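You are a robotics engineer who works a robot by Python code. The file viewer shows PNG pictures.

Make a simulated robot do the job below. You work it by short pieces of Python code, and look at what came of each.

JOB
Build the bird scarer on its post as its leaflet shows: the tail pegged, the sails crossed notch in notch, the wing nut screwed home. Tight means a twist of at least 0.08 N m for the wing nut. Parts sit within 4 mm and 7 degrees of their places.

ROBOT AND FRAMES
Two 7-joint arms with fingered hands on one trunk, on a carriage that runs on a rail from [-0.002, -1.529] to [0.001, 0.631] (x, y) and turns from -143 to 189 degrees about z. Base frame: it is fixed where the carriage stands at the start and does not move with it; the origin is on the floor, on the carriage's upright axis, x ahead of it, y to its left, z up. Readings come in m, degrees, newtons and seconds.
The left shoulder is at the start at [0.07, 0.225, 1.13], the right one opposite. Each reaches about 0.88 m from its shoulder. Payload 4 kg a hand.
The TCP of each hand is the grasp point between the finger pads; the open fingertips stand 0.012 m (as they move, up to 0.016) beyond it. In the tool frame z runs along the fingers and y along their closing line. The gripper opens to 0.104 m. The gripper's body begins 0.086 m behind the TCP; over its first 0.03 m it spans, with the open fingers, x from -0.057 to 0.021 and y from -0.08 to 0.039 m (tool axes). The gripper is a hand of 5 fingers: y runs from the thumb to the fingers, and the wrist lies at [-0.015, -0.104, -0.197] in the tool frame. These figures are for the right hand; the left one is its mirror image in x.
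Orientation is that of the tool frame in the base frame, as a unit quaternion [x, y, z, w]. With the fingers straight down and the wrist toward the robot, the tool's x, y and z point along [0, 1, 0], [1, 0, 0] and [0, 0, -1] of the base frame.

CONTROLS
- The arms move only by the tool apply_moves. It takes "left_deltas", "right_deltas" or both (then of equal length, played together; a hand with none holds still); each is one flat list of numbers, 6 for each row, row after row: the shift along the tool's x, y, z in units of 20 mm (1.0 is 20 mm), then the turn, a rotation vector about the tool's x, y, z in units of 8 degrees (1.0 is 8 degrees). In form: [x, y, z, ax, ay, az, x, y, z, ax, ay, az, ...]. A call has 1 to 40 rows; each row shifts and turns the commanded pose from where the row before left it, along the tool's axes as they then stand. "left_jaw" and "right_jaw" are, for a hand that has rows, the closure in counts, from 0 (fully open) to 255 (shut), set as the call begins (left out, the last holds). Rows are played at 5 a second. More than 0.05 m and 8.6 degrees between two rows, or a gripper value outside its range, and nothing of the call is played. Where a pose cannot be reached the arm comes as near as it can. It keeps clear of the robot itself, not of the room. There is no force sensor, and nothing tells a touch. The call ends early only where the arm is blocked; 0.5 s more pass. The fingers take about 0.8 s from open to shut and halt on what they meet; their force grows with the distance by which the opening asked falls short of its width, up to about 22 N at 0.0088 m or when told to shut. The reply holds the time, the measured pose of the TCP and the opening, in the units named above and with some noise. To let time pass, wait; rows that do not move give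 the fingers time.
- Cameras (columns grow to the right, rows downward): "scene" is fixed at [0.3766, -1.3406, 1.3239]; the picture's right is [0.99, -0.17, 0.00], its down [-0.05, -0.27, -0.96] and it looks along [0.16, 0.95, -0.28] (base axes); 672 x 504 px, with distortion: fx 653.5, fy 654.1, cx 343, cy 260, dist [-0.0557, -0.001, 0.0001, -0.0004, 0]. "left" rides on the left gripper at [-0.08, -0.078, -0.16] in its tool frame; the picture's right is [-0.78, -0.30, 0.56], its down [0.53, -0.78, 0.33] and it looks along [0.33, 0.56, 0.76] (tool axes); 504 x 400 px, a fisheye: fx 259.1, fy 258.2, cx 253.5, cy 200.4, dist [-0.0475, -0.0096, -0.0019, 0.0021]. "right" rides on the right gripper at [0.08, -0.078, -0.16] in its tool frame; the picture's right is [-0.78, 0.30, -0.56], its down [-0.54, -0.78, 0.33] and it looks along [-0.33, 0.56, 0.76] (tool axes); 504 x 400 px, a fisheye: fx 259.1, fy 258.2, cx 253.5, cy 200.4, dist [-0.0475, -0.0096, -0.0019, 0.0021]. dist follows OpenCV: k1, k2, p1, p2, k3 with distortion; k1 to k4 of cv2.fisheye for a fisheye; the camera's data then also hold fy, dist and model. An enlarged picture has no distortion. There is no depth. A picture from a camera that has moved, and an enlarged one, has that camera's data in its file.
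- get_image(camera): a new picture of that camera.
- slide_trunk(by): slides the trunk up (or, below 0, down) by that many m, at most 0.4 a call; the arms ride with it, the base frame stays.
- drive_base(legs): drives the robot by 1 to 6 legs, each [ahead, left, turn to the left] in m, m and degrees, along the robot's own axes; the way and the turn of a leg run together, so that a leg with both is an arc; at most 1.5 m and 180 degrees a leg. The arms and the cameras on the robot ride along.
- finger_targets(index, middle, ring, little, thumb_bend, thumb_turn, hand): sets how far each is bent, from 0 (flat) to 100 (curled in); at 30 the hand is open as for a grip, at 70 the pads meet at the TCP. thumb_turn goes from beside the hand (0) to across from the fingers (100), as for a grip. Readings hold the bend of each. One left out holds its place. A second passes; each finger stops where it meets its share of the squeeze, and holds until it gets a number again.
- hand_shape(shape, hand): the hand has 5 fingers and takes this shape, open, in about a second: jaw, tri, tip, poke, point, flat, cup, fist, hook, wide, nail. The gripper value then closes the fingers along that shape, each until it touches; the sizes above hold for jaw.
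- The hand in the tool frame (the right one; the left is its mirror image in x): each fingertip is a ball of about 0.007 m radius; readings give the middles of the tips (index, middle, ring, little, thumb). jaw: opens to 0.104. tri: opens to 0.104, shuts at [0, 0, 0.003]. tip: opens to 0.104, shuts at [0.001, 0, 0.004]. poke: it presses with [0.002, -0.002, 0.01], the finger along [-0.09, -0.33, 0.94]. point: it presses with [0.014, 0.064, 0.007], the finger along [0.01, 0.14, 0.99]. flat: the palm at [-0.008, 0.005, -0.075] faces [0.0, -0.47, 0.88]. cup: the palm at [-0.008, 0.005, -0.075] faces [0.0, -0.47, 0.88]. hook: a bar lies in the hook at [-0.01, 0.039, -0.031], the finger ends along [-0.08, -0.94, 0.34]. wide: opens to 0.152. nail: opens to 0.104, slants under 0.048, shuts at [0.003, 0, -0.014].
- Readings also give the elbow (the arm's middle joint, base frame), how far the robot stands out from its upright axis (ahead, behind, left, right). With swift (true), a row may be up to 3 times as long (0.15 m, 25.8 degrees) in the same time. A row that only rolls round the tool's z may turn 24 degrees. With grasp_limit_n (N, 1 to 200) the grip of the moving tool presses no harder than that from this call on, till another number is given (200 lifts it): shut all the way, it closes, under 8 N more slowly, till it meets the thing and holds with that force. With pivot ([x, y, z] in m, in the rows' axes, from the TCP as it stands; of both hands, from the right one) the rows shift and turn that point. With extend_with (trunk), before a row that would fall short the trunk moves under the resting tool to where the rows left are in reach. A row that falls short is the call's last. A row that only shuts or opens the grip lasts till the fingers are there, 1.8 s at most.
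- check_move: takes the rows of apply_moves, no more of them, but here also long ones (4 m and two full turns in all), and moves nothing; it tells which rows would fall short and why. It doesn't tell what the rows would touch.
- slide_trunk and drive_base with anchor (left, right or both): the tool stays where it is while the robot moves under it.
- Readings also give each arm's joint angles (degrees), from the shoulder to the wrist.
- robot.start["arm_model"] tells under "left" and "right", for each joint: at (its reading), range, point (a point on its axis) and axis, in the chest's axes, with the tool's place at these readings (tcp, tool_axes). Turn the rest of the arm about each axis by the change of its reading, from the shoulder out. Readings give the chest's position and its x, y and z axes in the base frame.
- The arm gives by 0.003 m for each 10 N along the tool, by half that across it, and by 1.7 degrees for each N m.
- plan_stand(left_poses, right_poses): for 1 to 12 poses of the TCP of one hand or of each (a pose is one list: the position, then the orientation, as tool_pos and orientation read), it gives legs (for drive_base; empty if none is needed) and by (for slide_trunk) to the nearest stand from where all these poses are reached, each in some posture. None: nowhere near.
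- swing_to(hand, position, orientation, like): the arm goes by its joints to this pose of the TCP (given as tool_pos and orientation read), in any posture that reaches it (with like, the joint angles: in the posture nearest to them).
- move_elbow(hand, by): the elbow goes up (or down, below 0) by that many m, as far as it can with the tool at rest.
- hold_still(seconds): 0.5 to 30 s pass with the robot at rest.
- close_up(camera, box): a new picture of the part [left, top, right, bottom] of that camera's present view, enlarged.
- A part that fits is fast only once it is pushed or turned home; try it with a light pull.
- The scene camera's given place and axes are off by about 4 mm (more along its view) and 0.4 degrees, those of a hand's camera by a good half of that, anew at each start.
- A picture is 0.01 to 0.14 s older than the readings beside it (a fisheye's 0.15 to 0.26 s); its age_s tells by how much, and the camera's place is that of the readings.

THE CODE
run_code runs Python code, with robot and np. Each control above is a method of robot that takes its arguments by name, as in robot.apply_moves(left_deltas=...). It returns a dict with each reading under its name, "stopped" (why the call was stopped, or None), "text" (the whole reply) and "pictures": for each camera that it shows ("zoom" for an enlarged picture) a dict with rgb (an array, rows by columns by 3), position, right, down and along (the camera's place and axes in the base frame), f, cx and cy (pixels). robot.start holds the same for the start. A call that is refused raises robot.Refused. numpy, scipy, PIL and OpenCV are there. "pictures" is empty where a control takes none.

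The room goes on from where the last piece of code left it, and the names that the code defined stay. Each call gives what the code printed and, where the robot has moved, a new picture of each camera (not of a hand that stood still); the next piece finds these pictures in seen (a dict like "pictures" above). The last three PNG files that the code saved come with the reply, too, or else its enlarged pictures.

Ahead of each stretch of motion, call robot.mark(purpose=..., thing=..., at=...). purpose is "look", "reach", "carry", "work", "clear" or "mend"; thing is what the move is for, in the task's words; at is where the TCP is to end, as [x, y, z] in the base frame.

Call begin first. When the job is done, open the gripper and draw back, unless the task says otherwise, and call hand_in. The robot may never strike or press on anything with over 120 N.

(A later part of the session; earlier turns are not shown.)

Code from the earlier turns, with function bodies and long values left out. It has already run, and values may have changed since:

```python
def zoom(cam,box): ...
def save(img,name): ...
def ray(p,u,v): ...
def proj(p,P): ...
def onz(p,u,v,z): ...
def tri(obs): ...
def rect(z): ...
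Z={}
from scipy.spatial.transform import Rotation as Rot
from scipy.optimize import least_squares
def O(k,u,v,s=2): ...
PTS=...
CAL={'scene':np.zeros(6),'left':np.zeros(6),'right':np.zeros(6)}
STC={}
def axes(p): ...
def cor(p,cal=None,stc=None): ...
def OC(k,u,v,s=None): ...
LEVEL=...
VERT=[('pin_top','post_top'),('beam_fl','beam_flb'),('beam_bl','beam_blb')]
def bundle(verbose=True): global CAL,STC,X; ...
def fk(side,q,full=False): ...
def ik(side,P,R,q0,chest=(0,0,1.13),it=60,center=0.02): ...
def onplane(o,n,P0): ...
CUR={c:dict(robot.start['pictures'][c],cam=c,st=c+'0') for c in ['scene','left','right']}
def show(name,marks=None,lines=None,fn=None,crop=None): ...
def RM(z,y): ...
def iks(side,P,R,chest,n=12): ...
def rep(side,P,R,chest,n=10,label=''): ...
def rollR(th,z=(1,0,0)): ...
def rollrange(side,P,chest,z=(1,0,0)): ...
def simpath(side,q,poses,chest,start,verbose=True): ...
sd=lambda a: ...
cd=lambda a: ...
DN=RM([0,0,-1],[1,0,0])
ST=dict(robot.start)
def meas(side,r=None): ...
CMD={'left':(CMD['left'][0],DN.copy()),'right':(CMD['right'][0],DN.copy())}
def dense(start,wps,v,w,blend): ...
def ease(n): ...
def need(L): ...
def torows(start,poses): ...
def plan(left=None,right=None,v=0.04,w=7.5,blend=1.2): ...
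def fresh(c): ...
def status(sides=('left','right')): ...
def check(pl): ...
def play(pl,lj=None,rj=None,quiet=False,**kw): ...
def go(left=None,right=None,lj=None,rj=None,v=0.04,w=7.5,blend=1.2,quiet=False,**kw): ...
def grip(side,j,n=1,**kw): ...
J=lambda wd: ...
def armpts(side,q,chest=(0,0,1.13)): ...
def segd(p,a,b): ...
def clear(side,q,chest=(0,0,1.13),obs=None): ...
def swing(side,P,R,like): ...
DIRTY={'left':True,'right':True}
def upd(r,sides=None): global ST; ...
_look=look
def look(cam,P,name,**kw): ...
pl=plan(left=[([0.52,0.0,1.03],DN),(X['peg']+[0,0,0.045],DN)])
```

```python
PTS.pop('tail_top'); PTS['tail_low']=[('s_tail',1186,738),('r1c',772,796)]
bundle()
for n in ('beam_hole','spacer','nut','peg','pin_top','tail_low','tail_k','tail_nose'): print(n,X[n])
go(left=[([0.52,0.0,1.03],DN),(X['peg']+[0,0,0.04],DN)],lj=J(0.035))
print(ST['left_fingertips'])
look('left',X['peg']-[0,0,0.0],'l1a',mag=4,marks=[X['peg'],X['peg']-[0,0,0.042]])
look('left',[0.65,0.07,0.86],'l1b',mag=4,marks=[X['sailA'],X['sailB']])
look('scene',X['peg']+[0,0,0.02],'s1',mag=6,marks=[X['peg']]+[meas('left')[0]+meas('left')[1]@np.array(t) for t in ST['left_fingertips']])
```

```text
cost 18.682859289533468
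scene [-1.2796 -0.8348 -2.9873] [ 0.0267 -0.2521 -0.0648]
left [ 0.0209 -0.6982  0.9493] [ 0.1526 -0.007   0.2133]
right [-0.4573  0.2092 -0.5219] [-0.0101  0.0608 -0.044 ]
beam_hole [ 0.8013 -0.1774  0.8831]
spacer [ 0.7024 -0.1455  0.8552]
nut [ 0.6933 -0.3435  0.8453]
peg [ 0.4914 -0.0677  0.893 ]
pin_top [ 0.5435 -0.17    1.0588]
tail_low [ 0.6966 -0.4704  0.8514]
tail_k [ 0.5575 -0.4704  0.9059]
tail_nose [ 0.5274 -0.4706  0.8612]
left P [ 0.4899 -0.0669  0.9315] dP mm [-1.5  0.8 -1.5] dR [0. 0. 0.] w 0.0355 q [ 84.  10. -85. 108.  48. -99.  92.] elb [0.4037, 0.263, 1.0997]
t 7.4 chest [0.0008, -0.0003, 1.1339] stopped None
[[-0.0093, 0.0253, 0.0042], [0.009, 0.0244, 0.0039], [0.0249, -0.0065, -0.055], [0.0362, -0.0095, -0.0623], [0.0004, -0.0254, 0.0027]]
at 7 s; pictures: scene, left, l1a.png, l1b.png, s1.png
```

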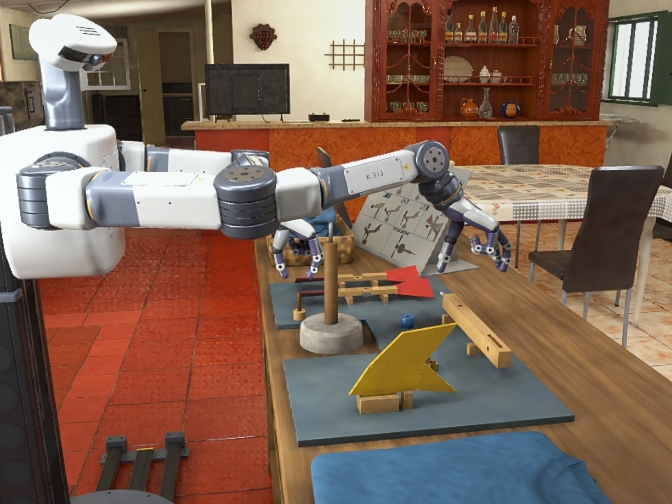

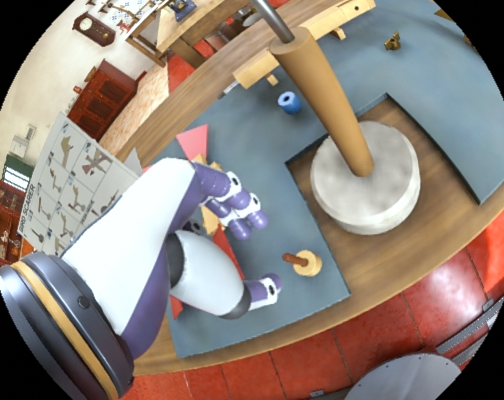

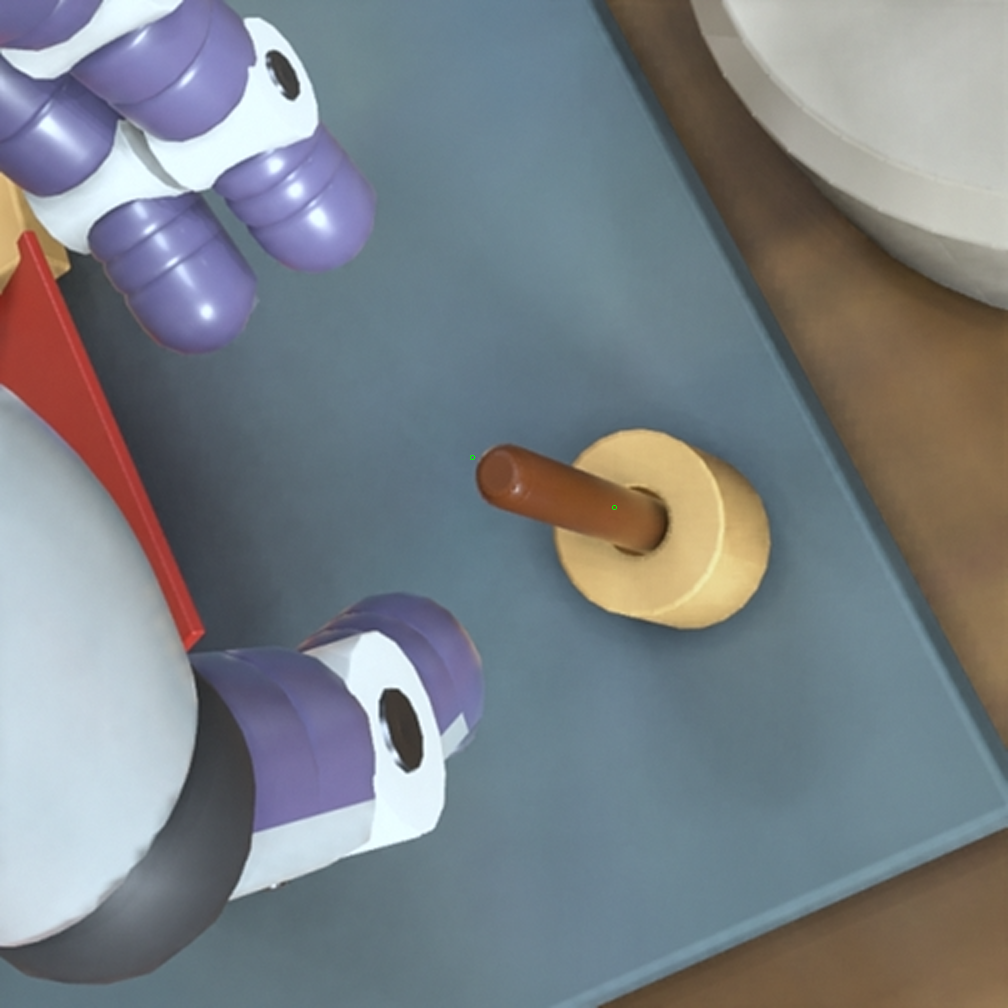

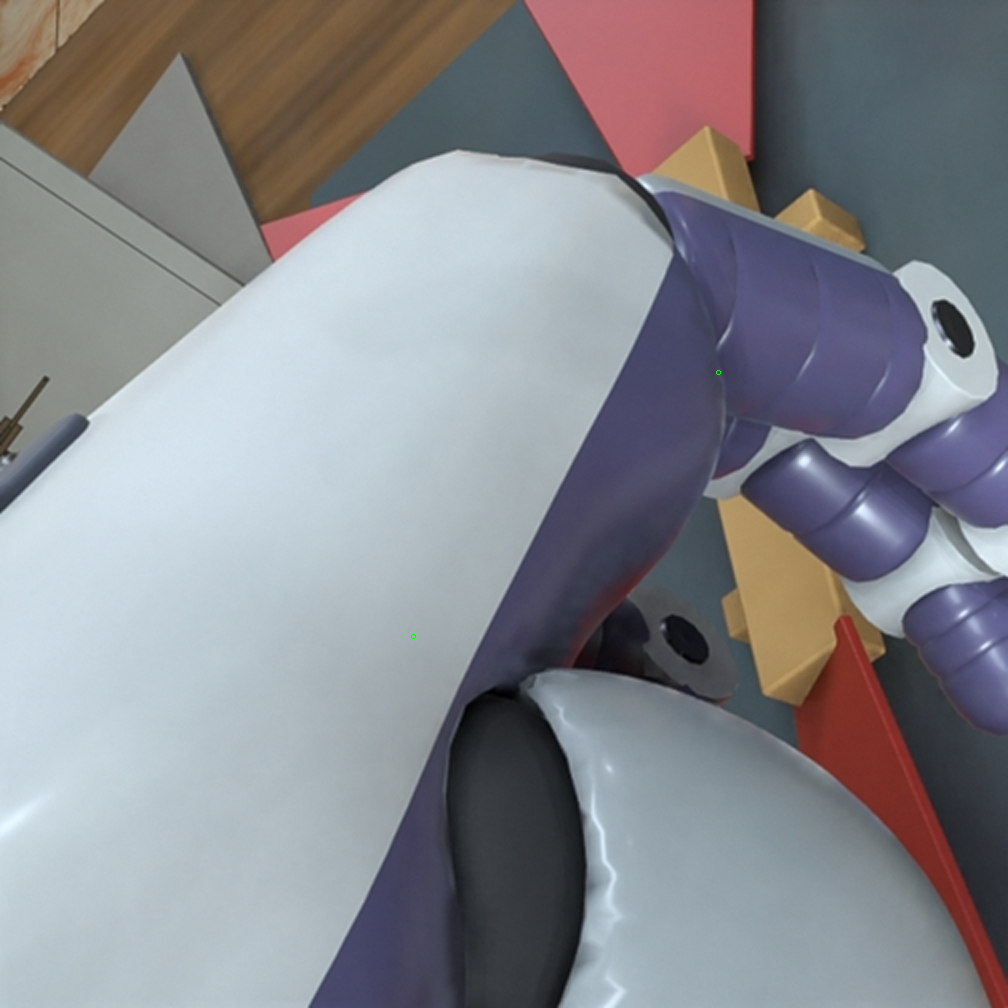

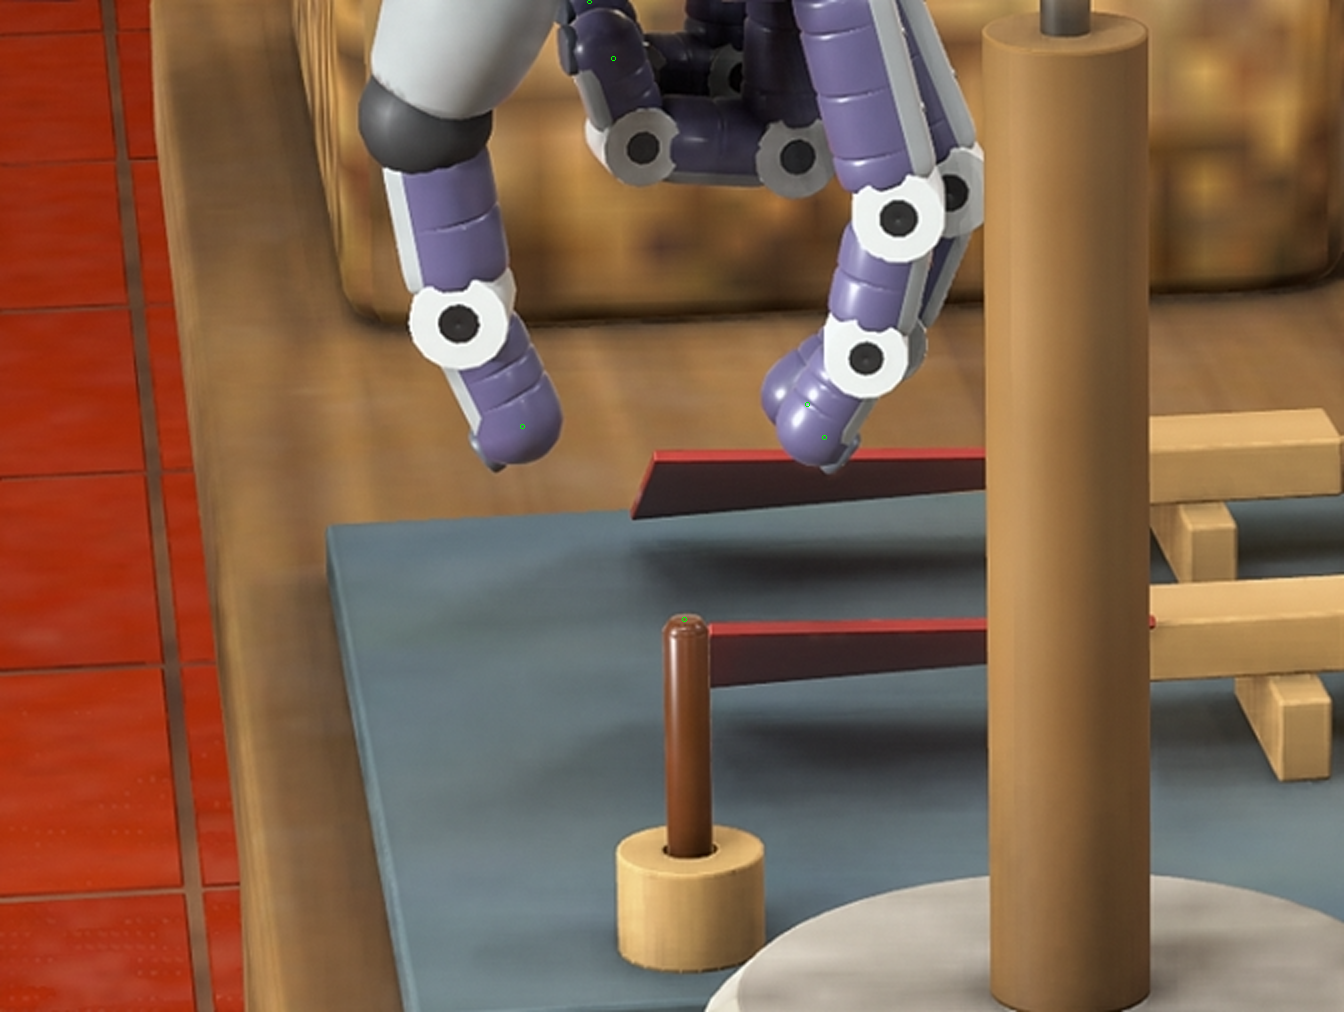

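```python
r=robot.get_image(camera='left'); print(r['text'][:400]); print(r.keys()); print(r['pictures']['left']['position'],CUR['left']['position'])
look('left',X['post_top'],'l1c',mag=4,marks=[X['post_top'],X['pin_top'],X['spacer'],X['beam_hole'],X['beam_fl'],X['beam_flb']])
look('left',X['matc']+[0.03,0,0.01],'l1d',mag=4,marks=[X['matc'],X['spacer'],X['sB_t1'],X['beam_flb']])
look('left',X['nut'],'l1e',mag=6,marks=[X['nut'],X['beam_side'],X['beam_bl'],X['beam_blb']])
```

```text
taken
dict_keys(['stopped', 'text', 'taken', 'pictures'])
[ 0.4116 -0.1479  1.0907] [ 0.4116 -0.1479  1.0907]
at 7 s; pictures: l1c.png, l1d.png, l1e.png
```

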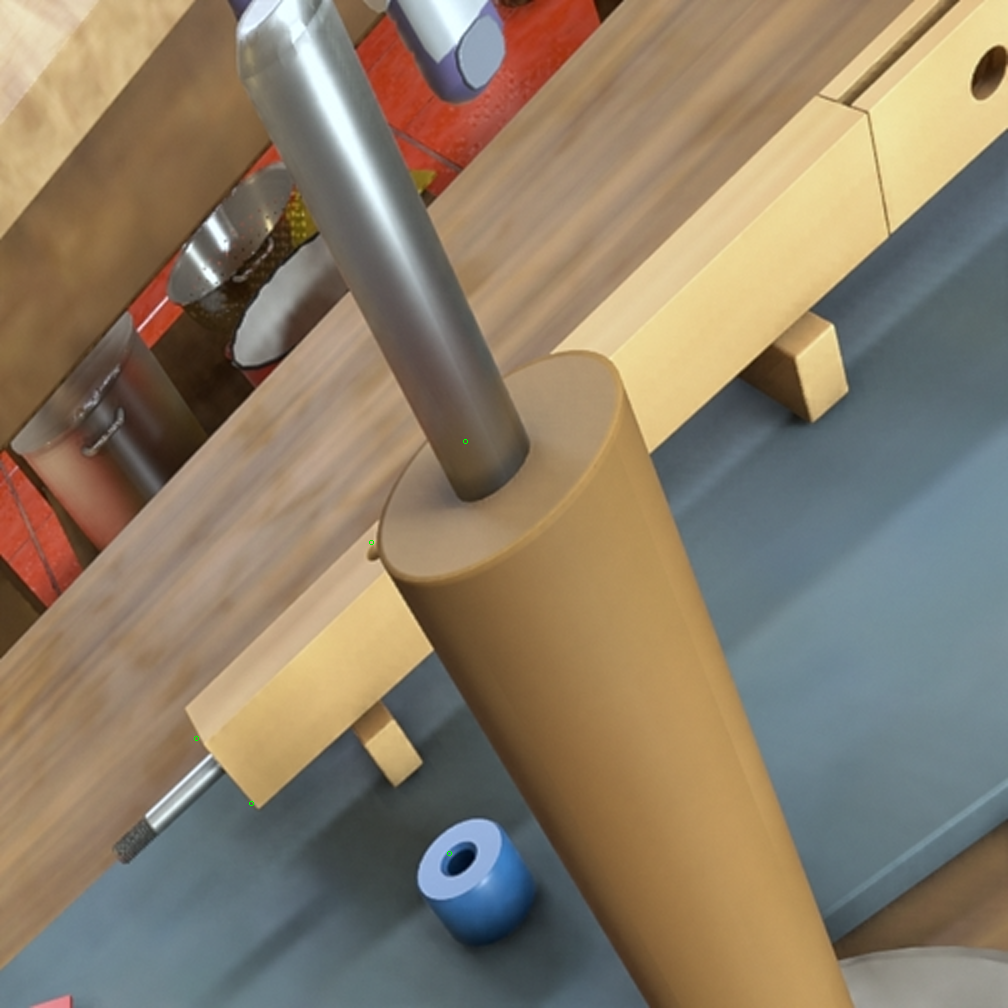

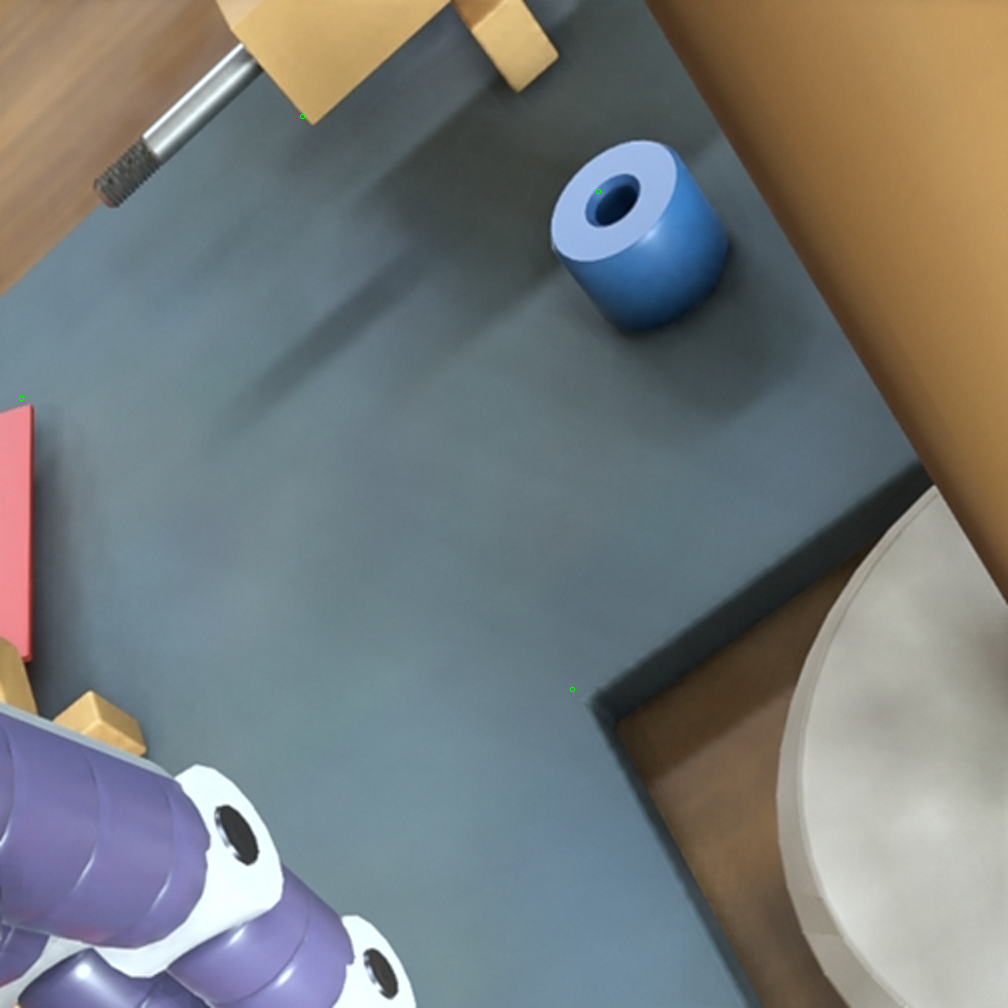

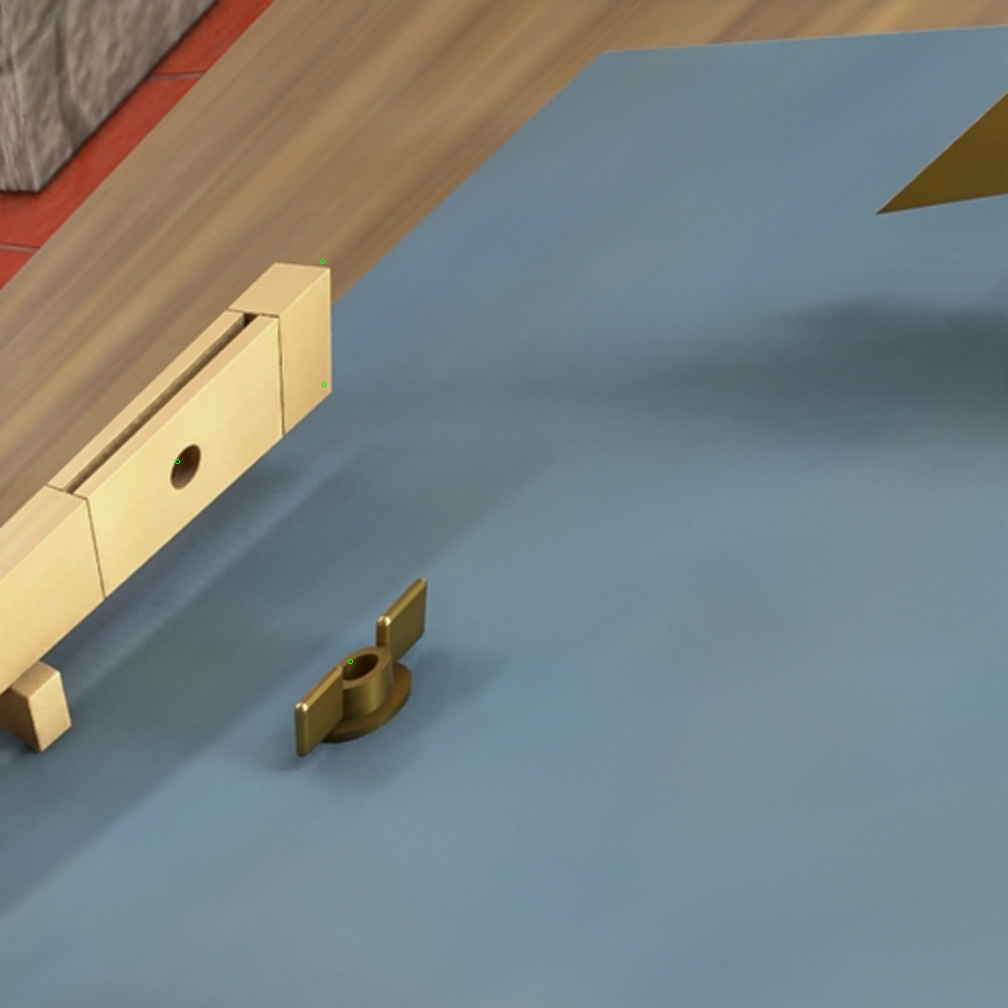

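```python
for n,o in dict(peg=('l1a',498,474),post_top=('l1c',496,462),spacer=('l1d',613,200),beam_flb=('l1d',314,125),sB_t1=('l1d',33,405),matc=('l1d',587,698),nut=('l1e',361,665),beam_side=('l1e',185,467),beam_bl=('l1e',331,268),beam_br=('l1e',276,263),beam_blb=('l1e',331,393),beam_fl=('l1c',204,744),beam_fr=('l1c',186,709)).items(): PTS[n].append(o)
PTS['peg'].append(('s1',685,620))
PTS['holder']=[('l1a',639,521),('s1',690,851)]
PTS['lf_i']=[('l1a',318,212),('s1',817,426)]
PTS['lf_m']=[('l1a',196,293),('s1',801,395)]
Pl,Rl=meas('left'); FT1=[Pl+Rl@np.array(t) for t in ST['left_fingertips']]
EXTRA=[lambda cal,stc,P: np.concatenate([P['lf_i']-FT1[0],P['lf_m']-FT1[1]])/0.0012]
import inspect
STP=np.array([.0008]*3+[.0015]*3)
def bundle(verbose=True):
    global CAL,STC,X
    names=list(PTS); sts=sorted({Z[a[0]]['st'] for o in PTS.values() for a in o if Z[a[0]]['cam']!='scene'})
    X0=np.array([tri([OC(*a) for a in PTS[n]])[0] for n in names])
    cams=['scene','left','right']
    def unpack(x):
        cal={c:x[6*i:6*i+6] for i,c in enumerate(cams)}
        stc={s:x[18+6*i:24+6*i] for i,s in enumerate(sts)}
        return cal,stc,dict(zip(names,x[18+6*len(sts):].reshape(-1,3)))
    by={}
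    for n in names:
        for k,u,v in PTS[n]: by.setdefault(k,[]).append((n,u,v))
    def res(x,rep=False):
        cal,stc,P=unpack(x); r=[]
        for k,o in by.items():
            e=(proj(cor(Z[k],cal,stc),np.array([P[a[0]] for a in o]))+0.5)*2-0.5-np.array([a[1:] for a in o])
            r+=list(e.ravel()/1.5)
            if rep:
                for a,ee in zip(o,e):
                    if np.hypot(*ee)>3: print('  res',a[0],k,ee.round(1))
        r+=list(cal['scene']/np.array([.004,.004,.008,.005,.005,.005]))
        for c in cams[1:]: r+=list(cal[c]/np.array([.002,.002,.003,.003,.003,.003]))
        for s in sts: r+=list(stc[s]/STP)
        for g in LEVEL:
            zz=np.array([P[n][2] for n in g]); r+=list((zz-zz.mean())/0.0004)
        for a,b in VERT: r+=list((P[a]-P[b])[:2]/0.0003)
        for f in EXTRA: r+=list(f(cal,stc,P))
        return np.array(r)
    x0=np.concatenate([CAL[c] for c in cams]+[STC.get(s,np.zeros(6)) for s in sts]+[X0.ravel()])
    s=least_squares(res,x0,x_scale=0.001,loss='soft_l1',f_scale=2)
    CAL,STC,X=unpack(s.x)
    if verbose:
        res(s.x,True); print('cost',s.cost)
        for c in cams: print(c,(CAL[c][:3]*1000).round(1),np.degrees(CAL[c][3:]).round(2))
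        for c in sts: print('  ',c,(STC[c][:3]*1000).round(1),np.degrees(STC[c][3:]).round(2))
bundle()
for n in ('beam_hole','beam_bl','beam_br','spacer','nut','peg','holder','pin_top','post_top','tail_low','tail_k','tail_nose','sailA','sailB','lf_i','lf_m'): print(n,X[n])
print(FT1[:2])
```

```text
res lf_m s1 [ 2.7 -1.7]
cost 30.08289519032786
scene [ 0.1  0.4 -6.2] [-0.   -0.28 -0.05]
left [-0.  -2.7  1.5] [0.08 0.06 0.22]
right [0.6 1.1 1.1] [-0.02  0.04 -0.08]
   left0 [0.9 0.2 0.1] [-0.03  0.03  0.04]
   left5 [-0.9 -0.6 -0. ] [ 0.05 -0.01  0.01]
   right0 [ 0.4  0.2 -0.3] [ 0.02  0.06 -0.05]
   right4 [-0.3 -0.1  0.4] [-0.02 -0.04  0.03]
beam_hole [ 0.8021 -0.1792  0.8815]
beam_bl [ 0.7909 -0.4047  0.8813]
beam_br [ 0.8142 -0.4046  0.8814]
spacer [ 0.703  -0.1473  0.8536]
nut [ 0.6939 -0.3457  0.8438]
peg [ 0.4915 -0.0695  0.8914]
holder [ 0.4916 -0.0698  0.8492]
pin_top [ 0.544  -0.1718  1.0575]
post_top [ 0.544  -0.1716  1.0197]
tail_low [ 0.6973 -0.4727  0.8498]
tail_k [ 0.558  -0.4729  0.9046]
tail_nose [ 0.5279 -0.4731  0.8599]
sailA [0.6515 0.126  0.8536]
sailB [0.6517 0.0209 0.8595]
lf_i [ 0.5147 -0.0756  0.9273]
lf_m [ 0.5142 -0.0576  0.9276]
[array([ 0.5152, -0.0762,  0.9273]), array([ 0.5143, -0.0579,  0.9276])]
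at 7 s; pictures: none, as the robot has not moved
```

```python
BEAMG=np.array([0.8023,-0.234,0.870])
robot.mark(purpose='reach',thing='beam and peg',at=list(BEAMG))
go(left=[(CMD['left'][0]+[0.0004,-0.0029,-0.02],DN),(CMD['left'][0]+[0.0004,-0.0029,-0.0425],DN)],right=[(BEAMG+[0,0,0.05],DN),(BEAMG,DN)],rj=J(0.05),v=0.025)
def tips(side): 
    P,R=meas(side); return [P+R@np.array(t) for t in ST[side+'_fingertips']]
look('left',X['peg']-[0,0,0.01],'l2',mag=5,marks=[X['peg']]+tips('left'))
look('scene',X['peg'],'s2',mag=6,marks=[X['peg']]+tips('left'))
look('right',BEAMG+[0,0.02,0],'r2',mag=3,marks=[X['beam_hole']]+tips('right'))
```

```text
left P [ 0.4907 -0.0703  0.8909] dP mm [-1.1  0.3  0.4] dR [0. 0. 0.] w 0.0355 q [ 82.  10. -89. 107.  45. -96.  94.] elb [0.4059, 0.2641, 1.0796]
right P [ 0.8018 -0.2329  0.8709] dP mm [-0.5  1.1  0.9] dR [ 0.   0.  -0.1] w 0.0496 q [ 80.  22. -78.  42.  63. -54.  24.] elb [0.3867, -0.3363, 1.0802]
t 9.1 chest [0.0004, 0.0001, 1.1291] stopped None
at 9 s; pictures: scene, right, left, l2.png, s2.png, r2.png
```

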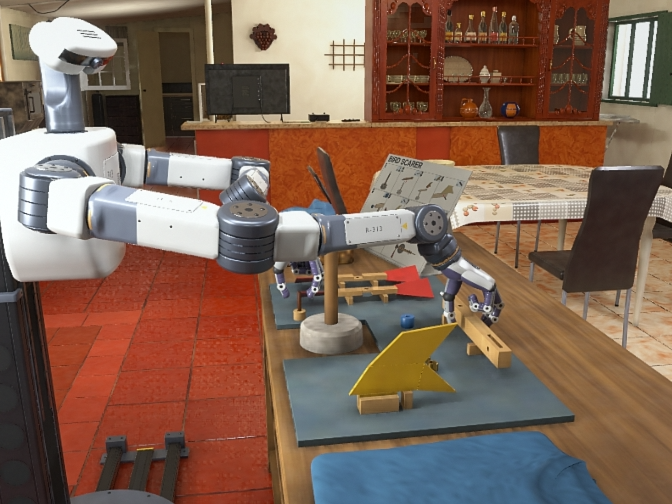

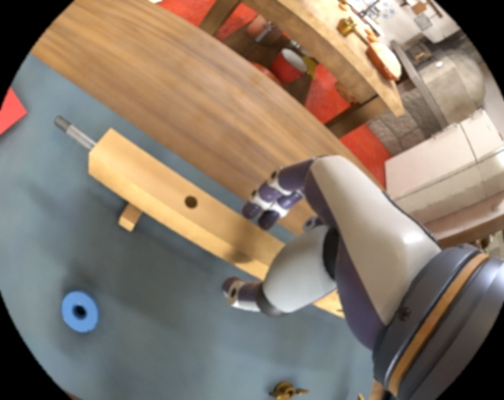

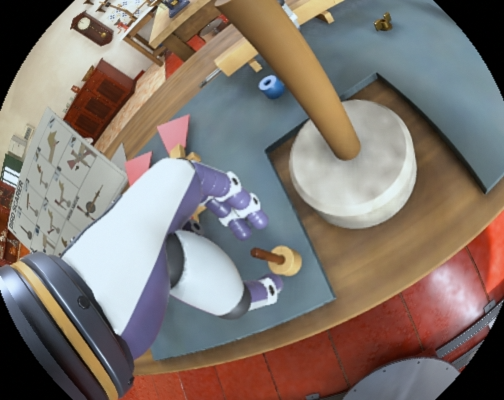

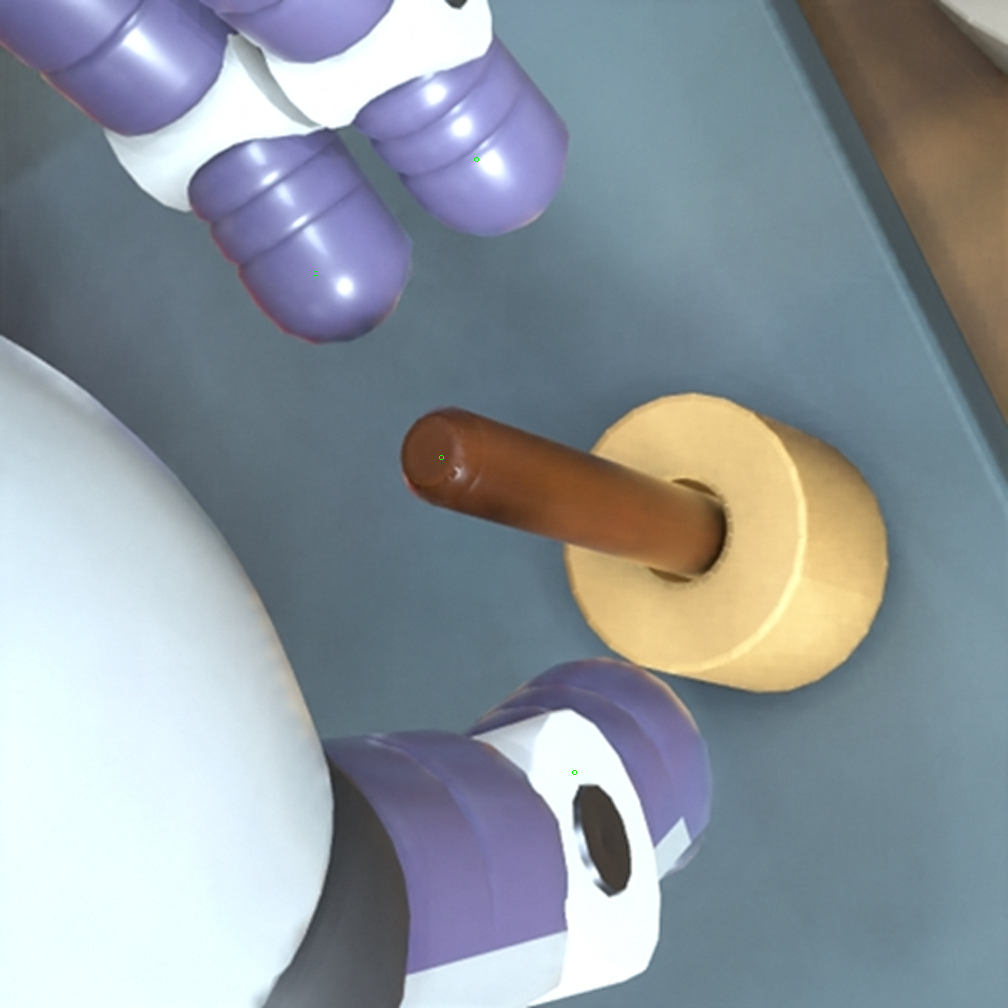

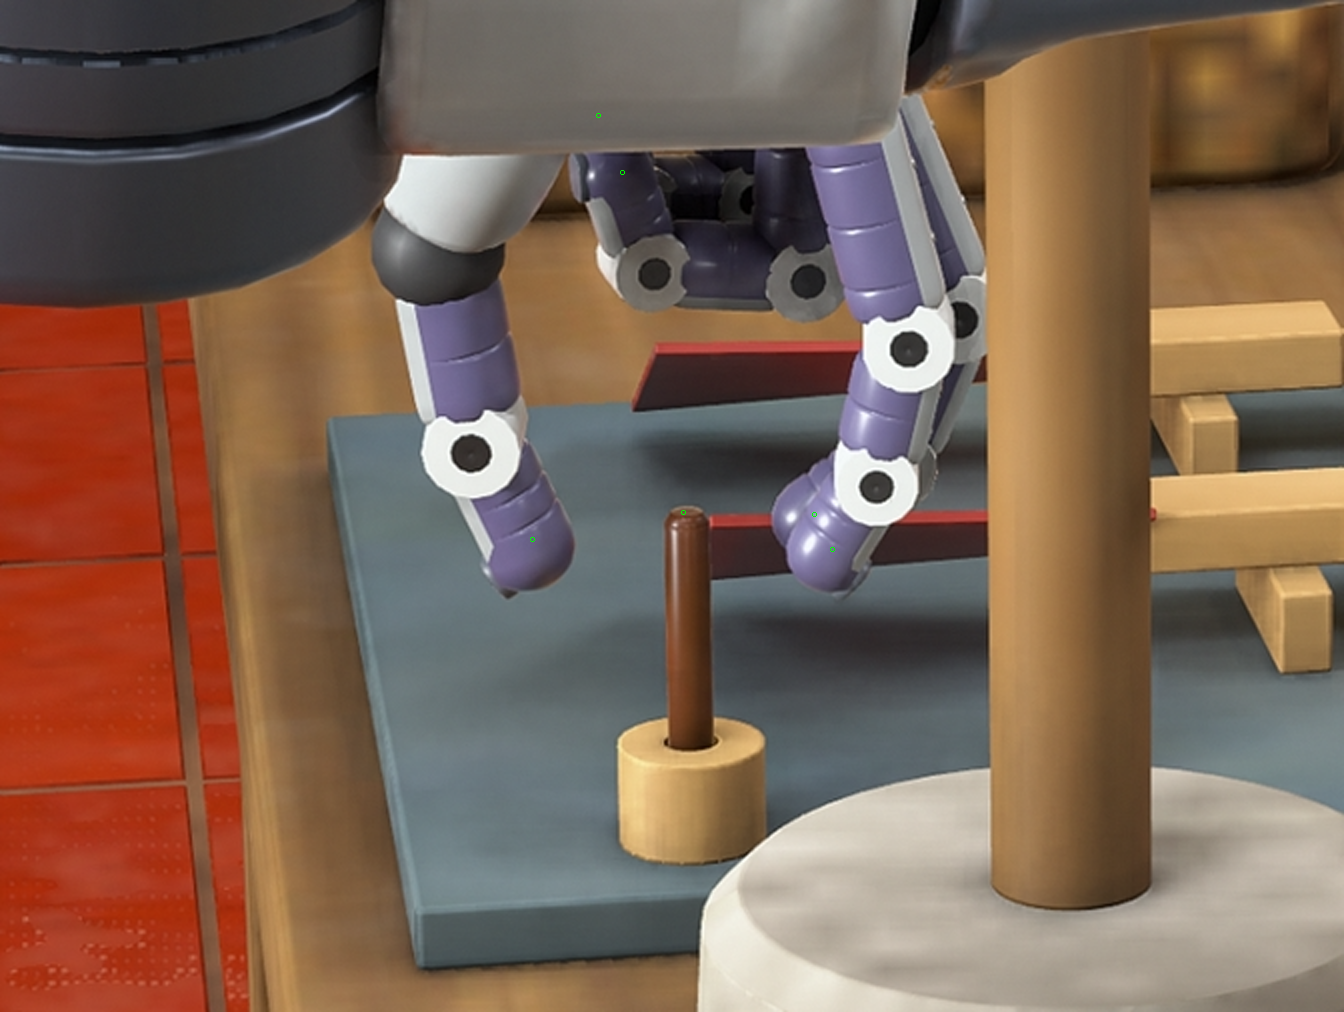

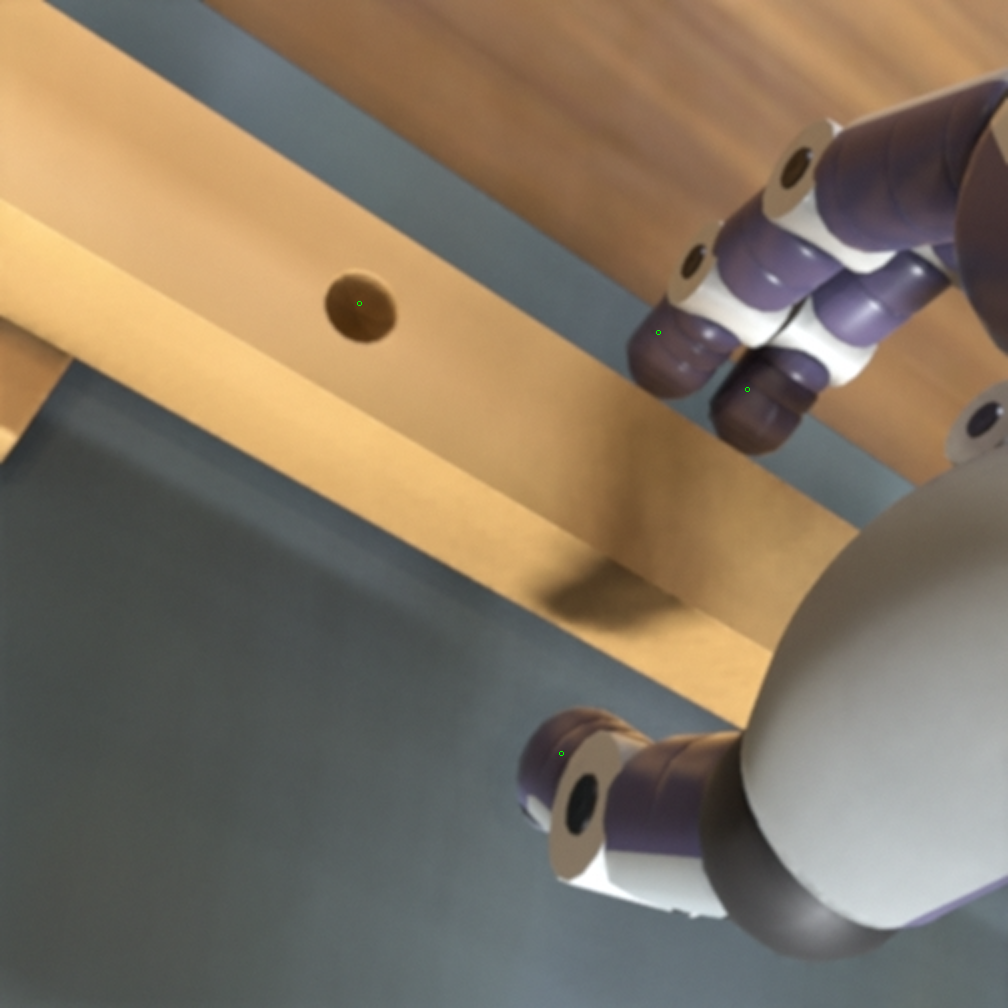

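```python
MNT={}
def mount_sample(side):
    P,R=meas(side);c=CUR[side]; return R.T@(c['position']-P),R.T@axes(c)
for s in ('left','right'):
    print(s,mount_sample(s)[0],robot.start['pictures'][s]['position'])
    P0,R0=meas(s,robot.start); c0=robot.start['pictures'][s]
    a=R0.T@(c0['position']-P0); b=R0.T@axes(c0); a2,b2=mount_sample(s); print(a,Rot.from_matrix(b.T@b2).as_rotvec(degrees=True))
    MNT[s]=((a+a2)/2,Rot.from_matrix([b,b2]).mean().as_matrix())
print(ST['left_fingertips'],ST['right_fingertips'])
def toolcam(k,cal=None):
    """the picture's camera, in the tool frame"""
    z=Z[k]; cal=CAL if cal is None else cal; p,M=MNT[z['cam']]; c=cal[z['cam']]
    q=dict(z); q['position']=p+M@c[:3]; q['right'],q['down'],q['along']=(M@Rot.from_rotvec(c[3:]).as_matrix()).T
    return q
def camtool(k):
    """tool pose belonging to a hand picture (with its stance correction)"""
    c=cor(Z[k]); t=toolcam(k); R=axes(c)@axes(t).T
    return c['position']-R@t['position'],R
FING=[('l2',491,158,[-0.0092,0.025,0.0039]),('l2',332,264,[0.009,0.0247,0.0039]),('l1a',318,212,[-0.0092,0.025,0.0039]),('l1a',196,293,[0.009,0.0247,0.0039]),
 ('r2',670,357,ST['right_fingertips'][0]),('r2',752,413,ST['right_fingertips'][1])]
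def fres(cal,stc,P):
    r=[]
    for k,u,v,t in FING:
        q=toolcam(k,cal); d=ray(q,(u+.5)/2-.5,(v+.5)/2-.5); e=np.array(t)-q['position']; e=e-d*(e@d); r+=list(e/0.0006)
    return r
EXTRA.append(fres)
PTS['beam_hole'].append(('r2',361,307)); PTS['peg']+= [('l2',432,453),('s2',686,513)]; PTS['holder']+=[('l2',683,531),('s2',691,743)]
look('right',X['spacer'],'r2b',mag=6,marks=[X['spacer']])
look('right',X['beam_fl'],'r2c',mag=4,marks=[X['beam_fl'],X['beam_fr'],X['beam_flb']])
look('scene',BEAMG,'s2b',mag=6,marks=tips('right'))
```

```text
left [-0.082  -0.0781 -0.1601] [0.5439 0.0201 1.2841]
[-0.0804 -0.0784 -0.1592] [0.0623 0.0991 0.0385]
right [ 0.0793 -0.0782 -0.159 ] [ 0.3168 -0.2592  1.2736]
[ 0.0815 -0.0775 -0.1605] [ 0.0343 -0.0708 -0.2342]
[[-0.0093, 0.0253, 0.0042], [0.009, 0.0244, 0.0039], [0.0249, -0.0065, -0.055], [0.0362, -0.0095, -0.0623], [0.0004, -0.0254, 0.0027]] [[0.0087, 0.0317, 0.0044], [-0.0088, 0.0314, 0.0034], [-0.0248, -0.0069, -0.0551], [-0.0359, -0.0087, -0.0612], [0.0006, -0.0328, 0.0025]]
at 9 s; pictures: r2b.png, r2c.png, s2b.png
```

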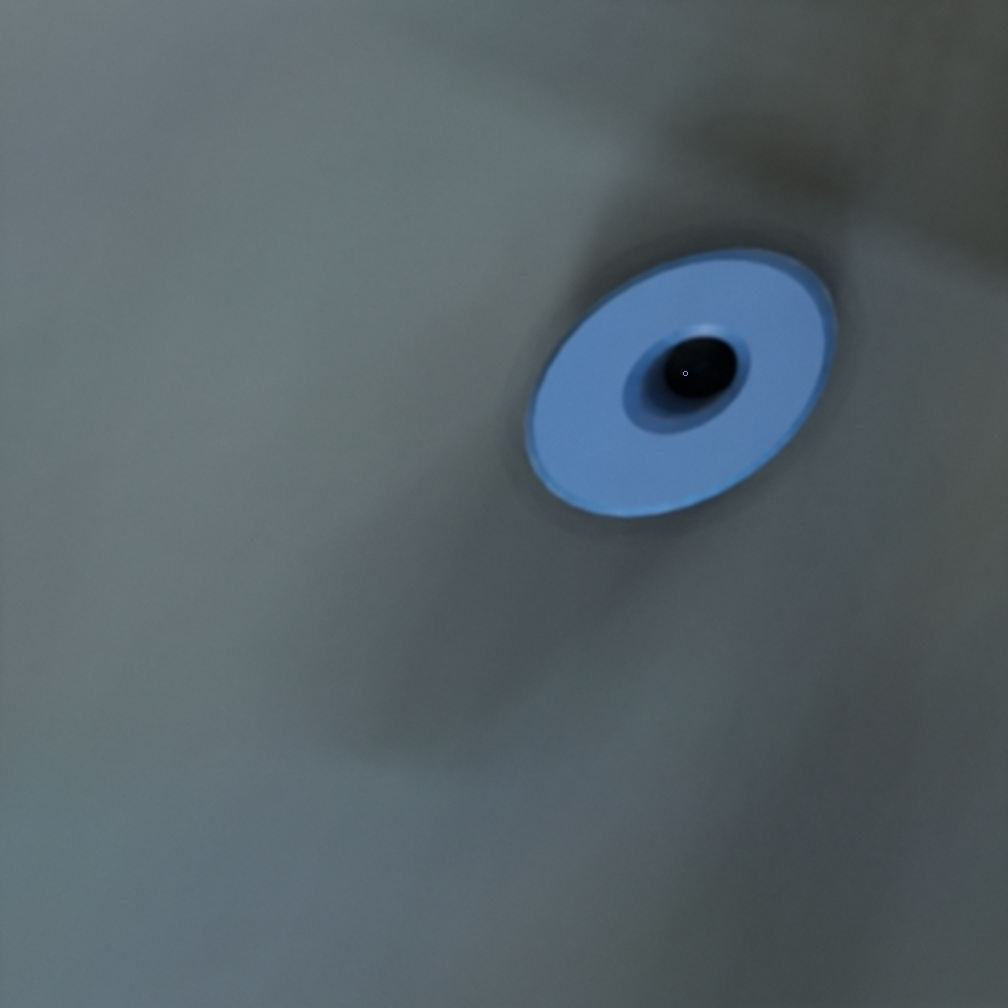

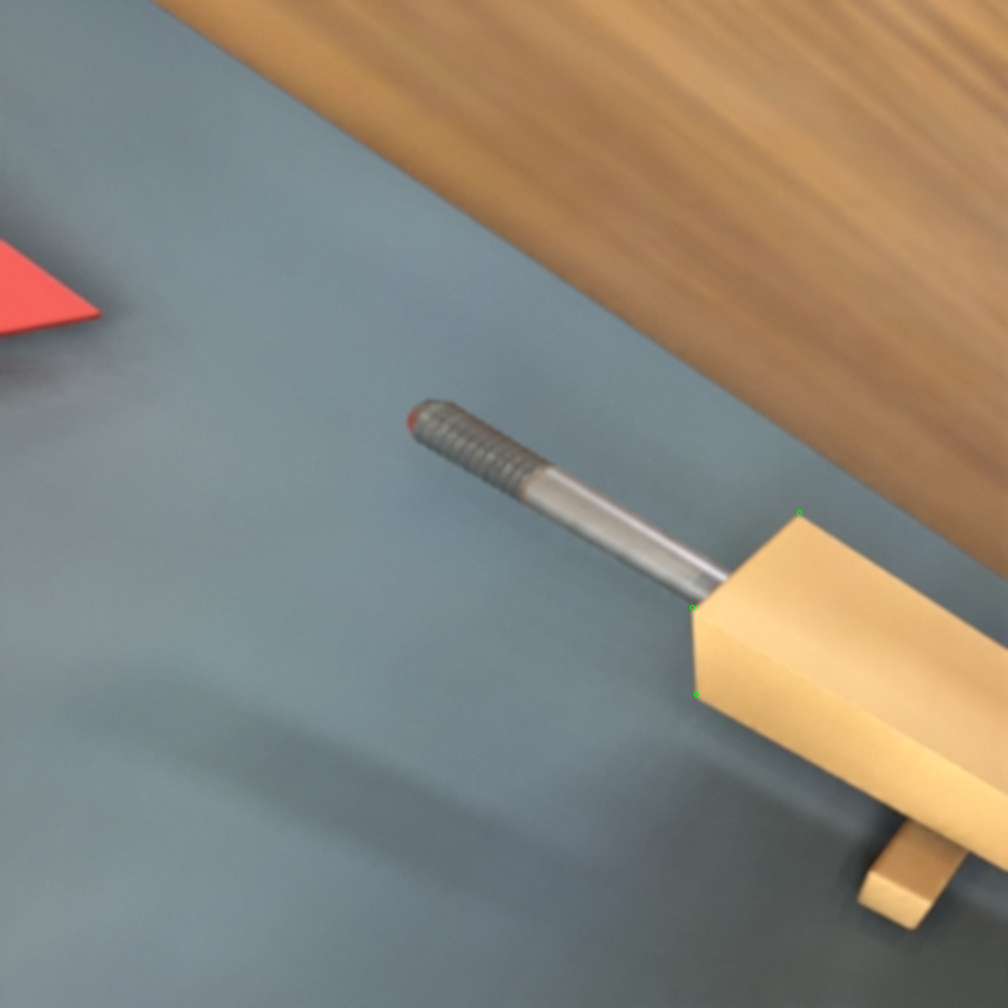

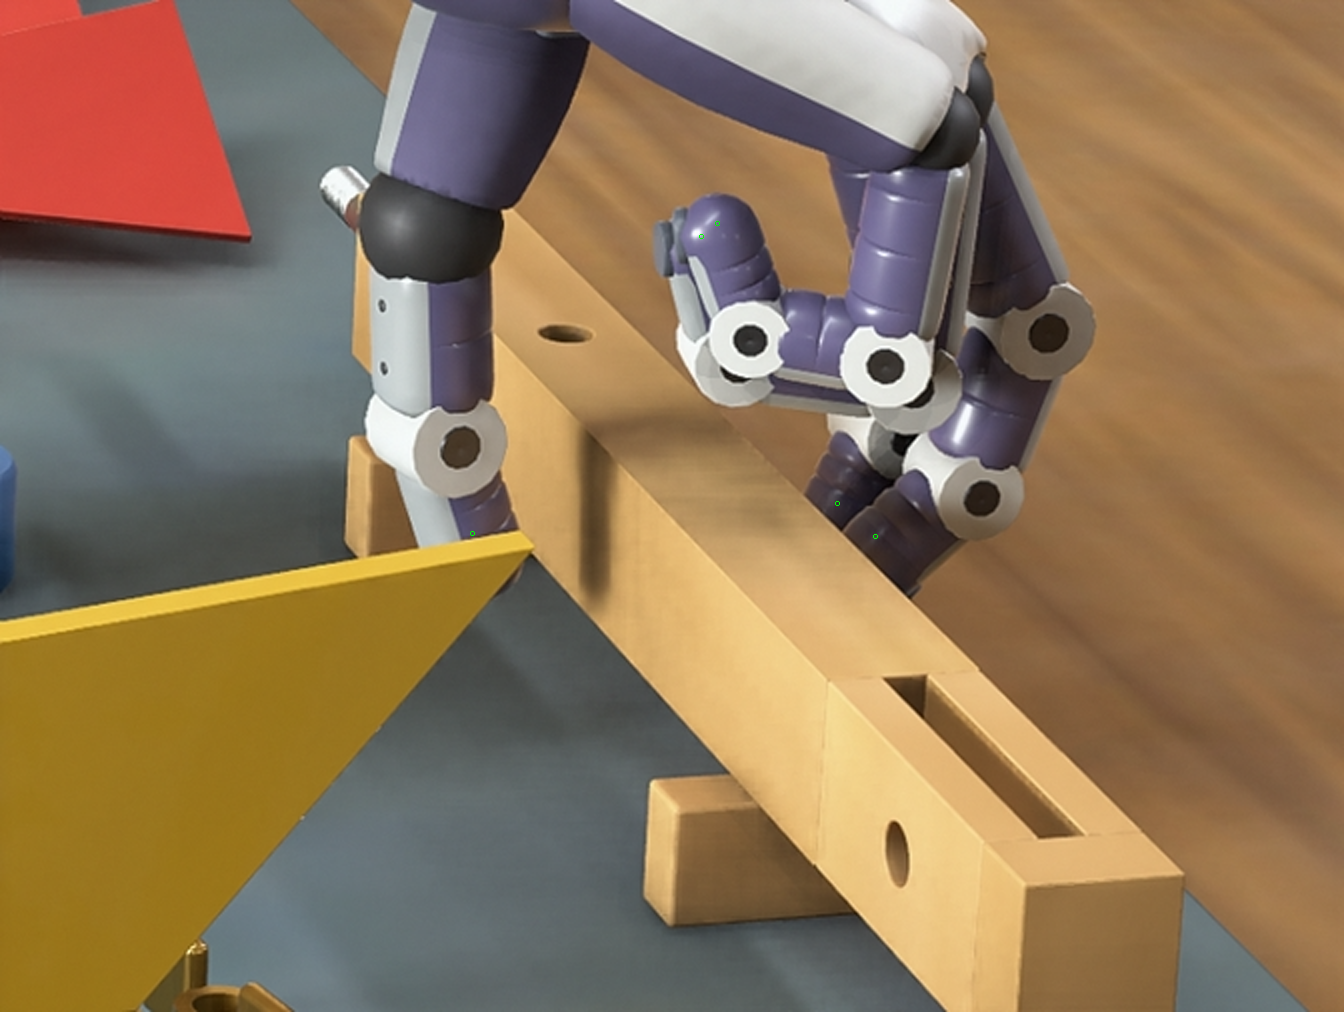

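```python
MNT['left']=(np.array([-0.0803,-0.078,-0.1598]),MNT['left'][1]); MNT['right']=(np.array([0.0803,-0.078,-0.1598]),MNT['right'][1])
for n,o in dict(spacer=('r2b',687,379),beam_fl=('r2c',692,610),beam_fr=('r2c',800,515),beam_flb=('r2c',697,697),sB_t1=('r2c',102,314)).items(): PTS[n].append(o)
PTS['lf_i2']=[('l2',491,158),('s2',828,553)]
bundle()
for k,ns in (('l2',['peg','holder','lf_i2']),('r2',['beam_hole','beam_fl','beam_fr','beam_bl','beam_br'])):
    P,R=camtool(k); print(k,P,'cmd',CMD[Z[k]['cam']][0])
    for n in ns: print('  ',n,X[n],R.T@(X[n]-P))
print(np.array(fres(CAL,STC,X)).reshape(-1,3)*0.6)
```

```text
res lf_m s1 [ 2.7 -2.1]
cost 37.542927795092794
scene [ 2.5 -0.1 -5.1] [-0.01 -0.35 -0.09]
left [-0.2 -3.1  2.4] [0.05 0.03 0.15]
right [-0.3 -1.1  1.7] [ 0.03  0.04 -0.13]
   left0 [0.5 0.4 0.2] [-0.04  0.    0.04]
   left5 [-1.5 -0.7  0.3] [ 0.06 -0.02  0.  ]
   left6 [ 0.   0.  -0.3] [-0.    0.   -0.01]
   right0 [ 0.7  0.9 -0.1] [ 0.01  0.07 -0.05]
   right4 [-0.2  0.6  0.2] [-0.05 -0.04 -0.  ]
   right7 [-0.1  0.2 -0. ] [-0.02  0.01  0.02]
l2 [ 0.4904 -0.0723  0.8913] cmd [ 0.4918 -0.0706  0.8905]
   peg [ 0.4927 -0.0688  0.8914] [ 0.0034  0.0023 -0.    ]
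   holder [ 0.4928 -0.0691  0.8492] [0.0032 0.0023 0.0421]
   lf_i2 [ 0.5158 -0.0809  0.8867] [-0.0086  0.0254  0.0046]
r2 [ 0.8013 -0.2339  0.87  ] cmd [ 0.8023 -0.234   0.87  ]
   beam_hole [ 0.8032 -0.178   0.8815] [ 0.056   0.0019 -0.0115]
   beam_fl [ 0.7912 -0.1033  0.8815] [ 0.1306 -0.0101 -0.0116]
   beam_fr [ 0.8152 -0.1035  0.8814] [ 0.1305  0.0138 -0.0116]
   beam_bl [ 0.7923 -0.4033  0.8813] [-0.1694 -0.009  -0.0113]
   beam_br [ 0.8156 -0.4032  0.8814] [-0.1693  0.0143 -0.0113]
[[-0.2455  0.133   0.0277]
 [ 0.0301  0.0116 -0.0237]
 [-0.0951 -0.0272  0.0586]
 [ 0.0294 -0.1485  0.074 ]
 [ 0.8425  0.2886  0.185 ]
 [-0.0131  0.4884 -0.3296]]
at 9 s; pictures: none, as the robot has not moved
```

```python
go(left=[(CMD['left'][0]+[0.0,0.003,-0.0022],DN)],right=[(CMD['right'][0]+[0.0018,0,0],DN)],quiet=True)
grip('left',255,grasp_limit_n=10)
grip('right',255,grasp_limit_n=200)
print(ST['left_fingertips'],ST['right_fingertips'])
look('left',X['peg']-[0,0,0.01],'l3',mag=5)
look('scene',X['peg'],'s3',mag=6)
```

```text
left P [ 0.4901 -0.0684  0.8895] dP mm [-1.7 -0.8  1.2] dR [0. 0. 0.] w 0.0 q [ 82.  10. -89. 108.  45. -96.  94.] elb [0.4034, 0.2688, 1.0786]
t 12.2 chest [0.0005, 0.0001, 1.1291] stopped None
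right P [ 0.8033 -0.2338  0.8715] dP mm [-0.8  0.2  1.5] dR [ 0.   0.  -0.1] w 0.0167 q [ 80.  22. -78.  41.  64. -54.  23.] elb [0.3915, -0.3313, 1.078]
t 14.4 chest [0.0006, 0.0001, 1.1291] stopped None
[[-0.0068, 0.0013, 0.0035], [0.0098, -0.0001, 0.0023], [0.0247, -0.0038, -0.066], [0.0374, -0.0057, -0.0706], [-0.0002, -0.001, -0.0007]] [[0.0088, 0.016, 0.0041], [-0.008, 0.0158, 0.0039], [-0.0256, -0.0072, -0.0613], [-0.0361, -0.0079, -0.0664], [-0.0002, -0.0182, 0.0027]]
at 14 s; pictures: scene, right, left, l3.png, s3.png
```

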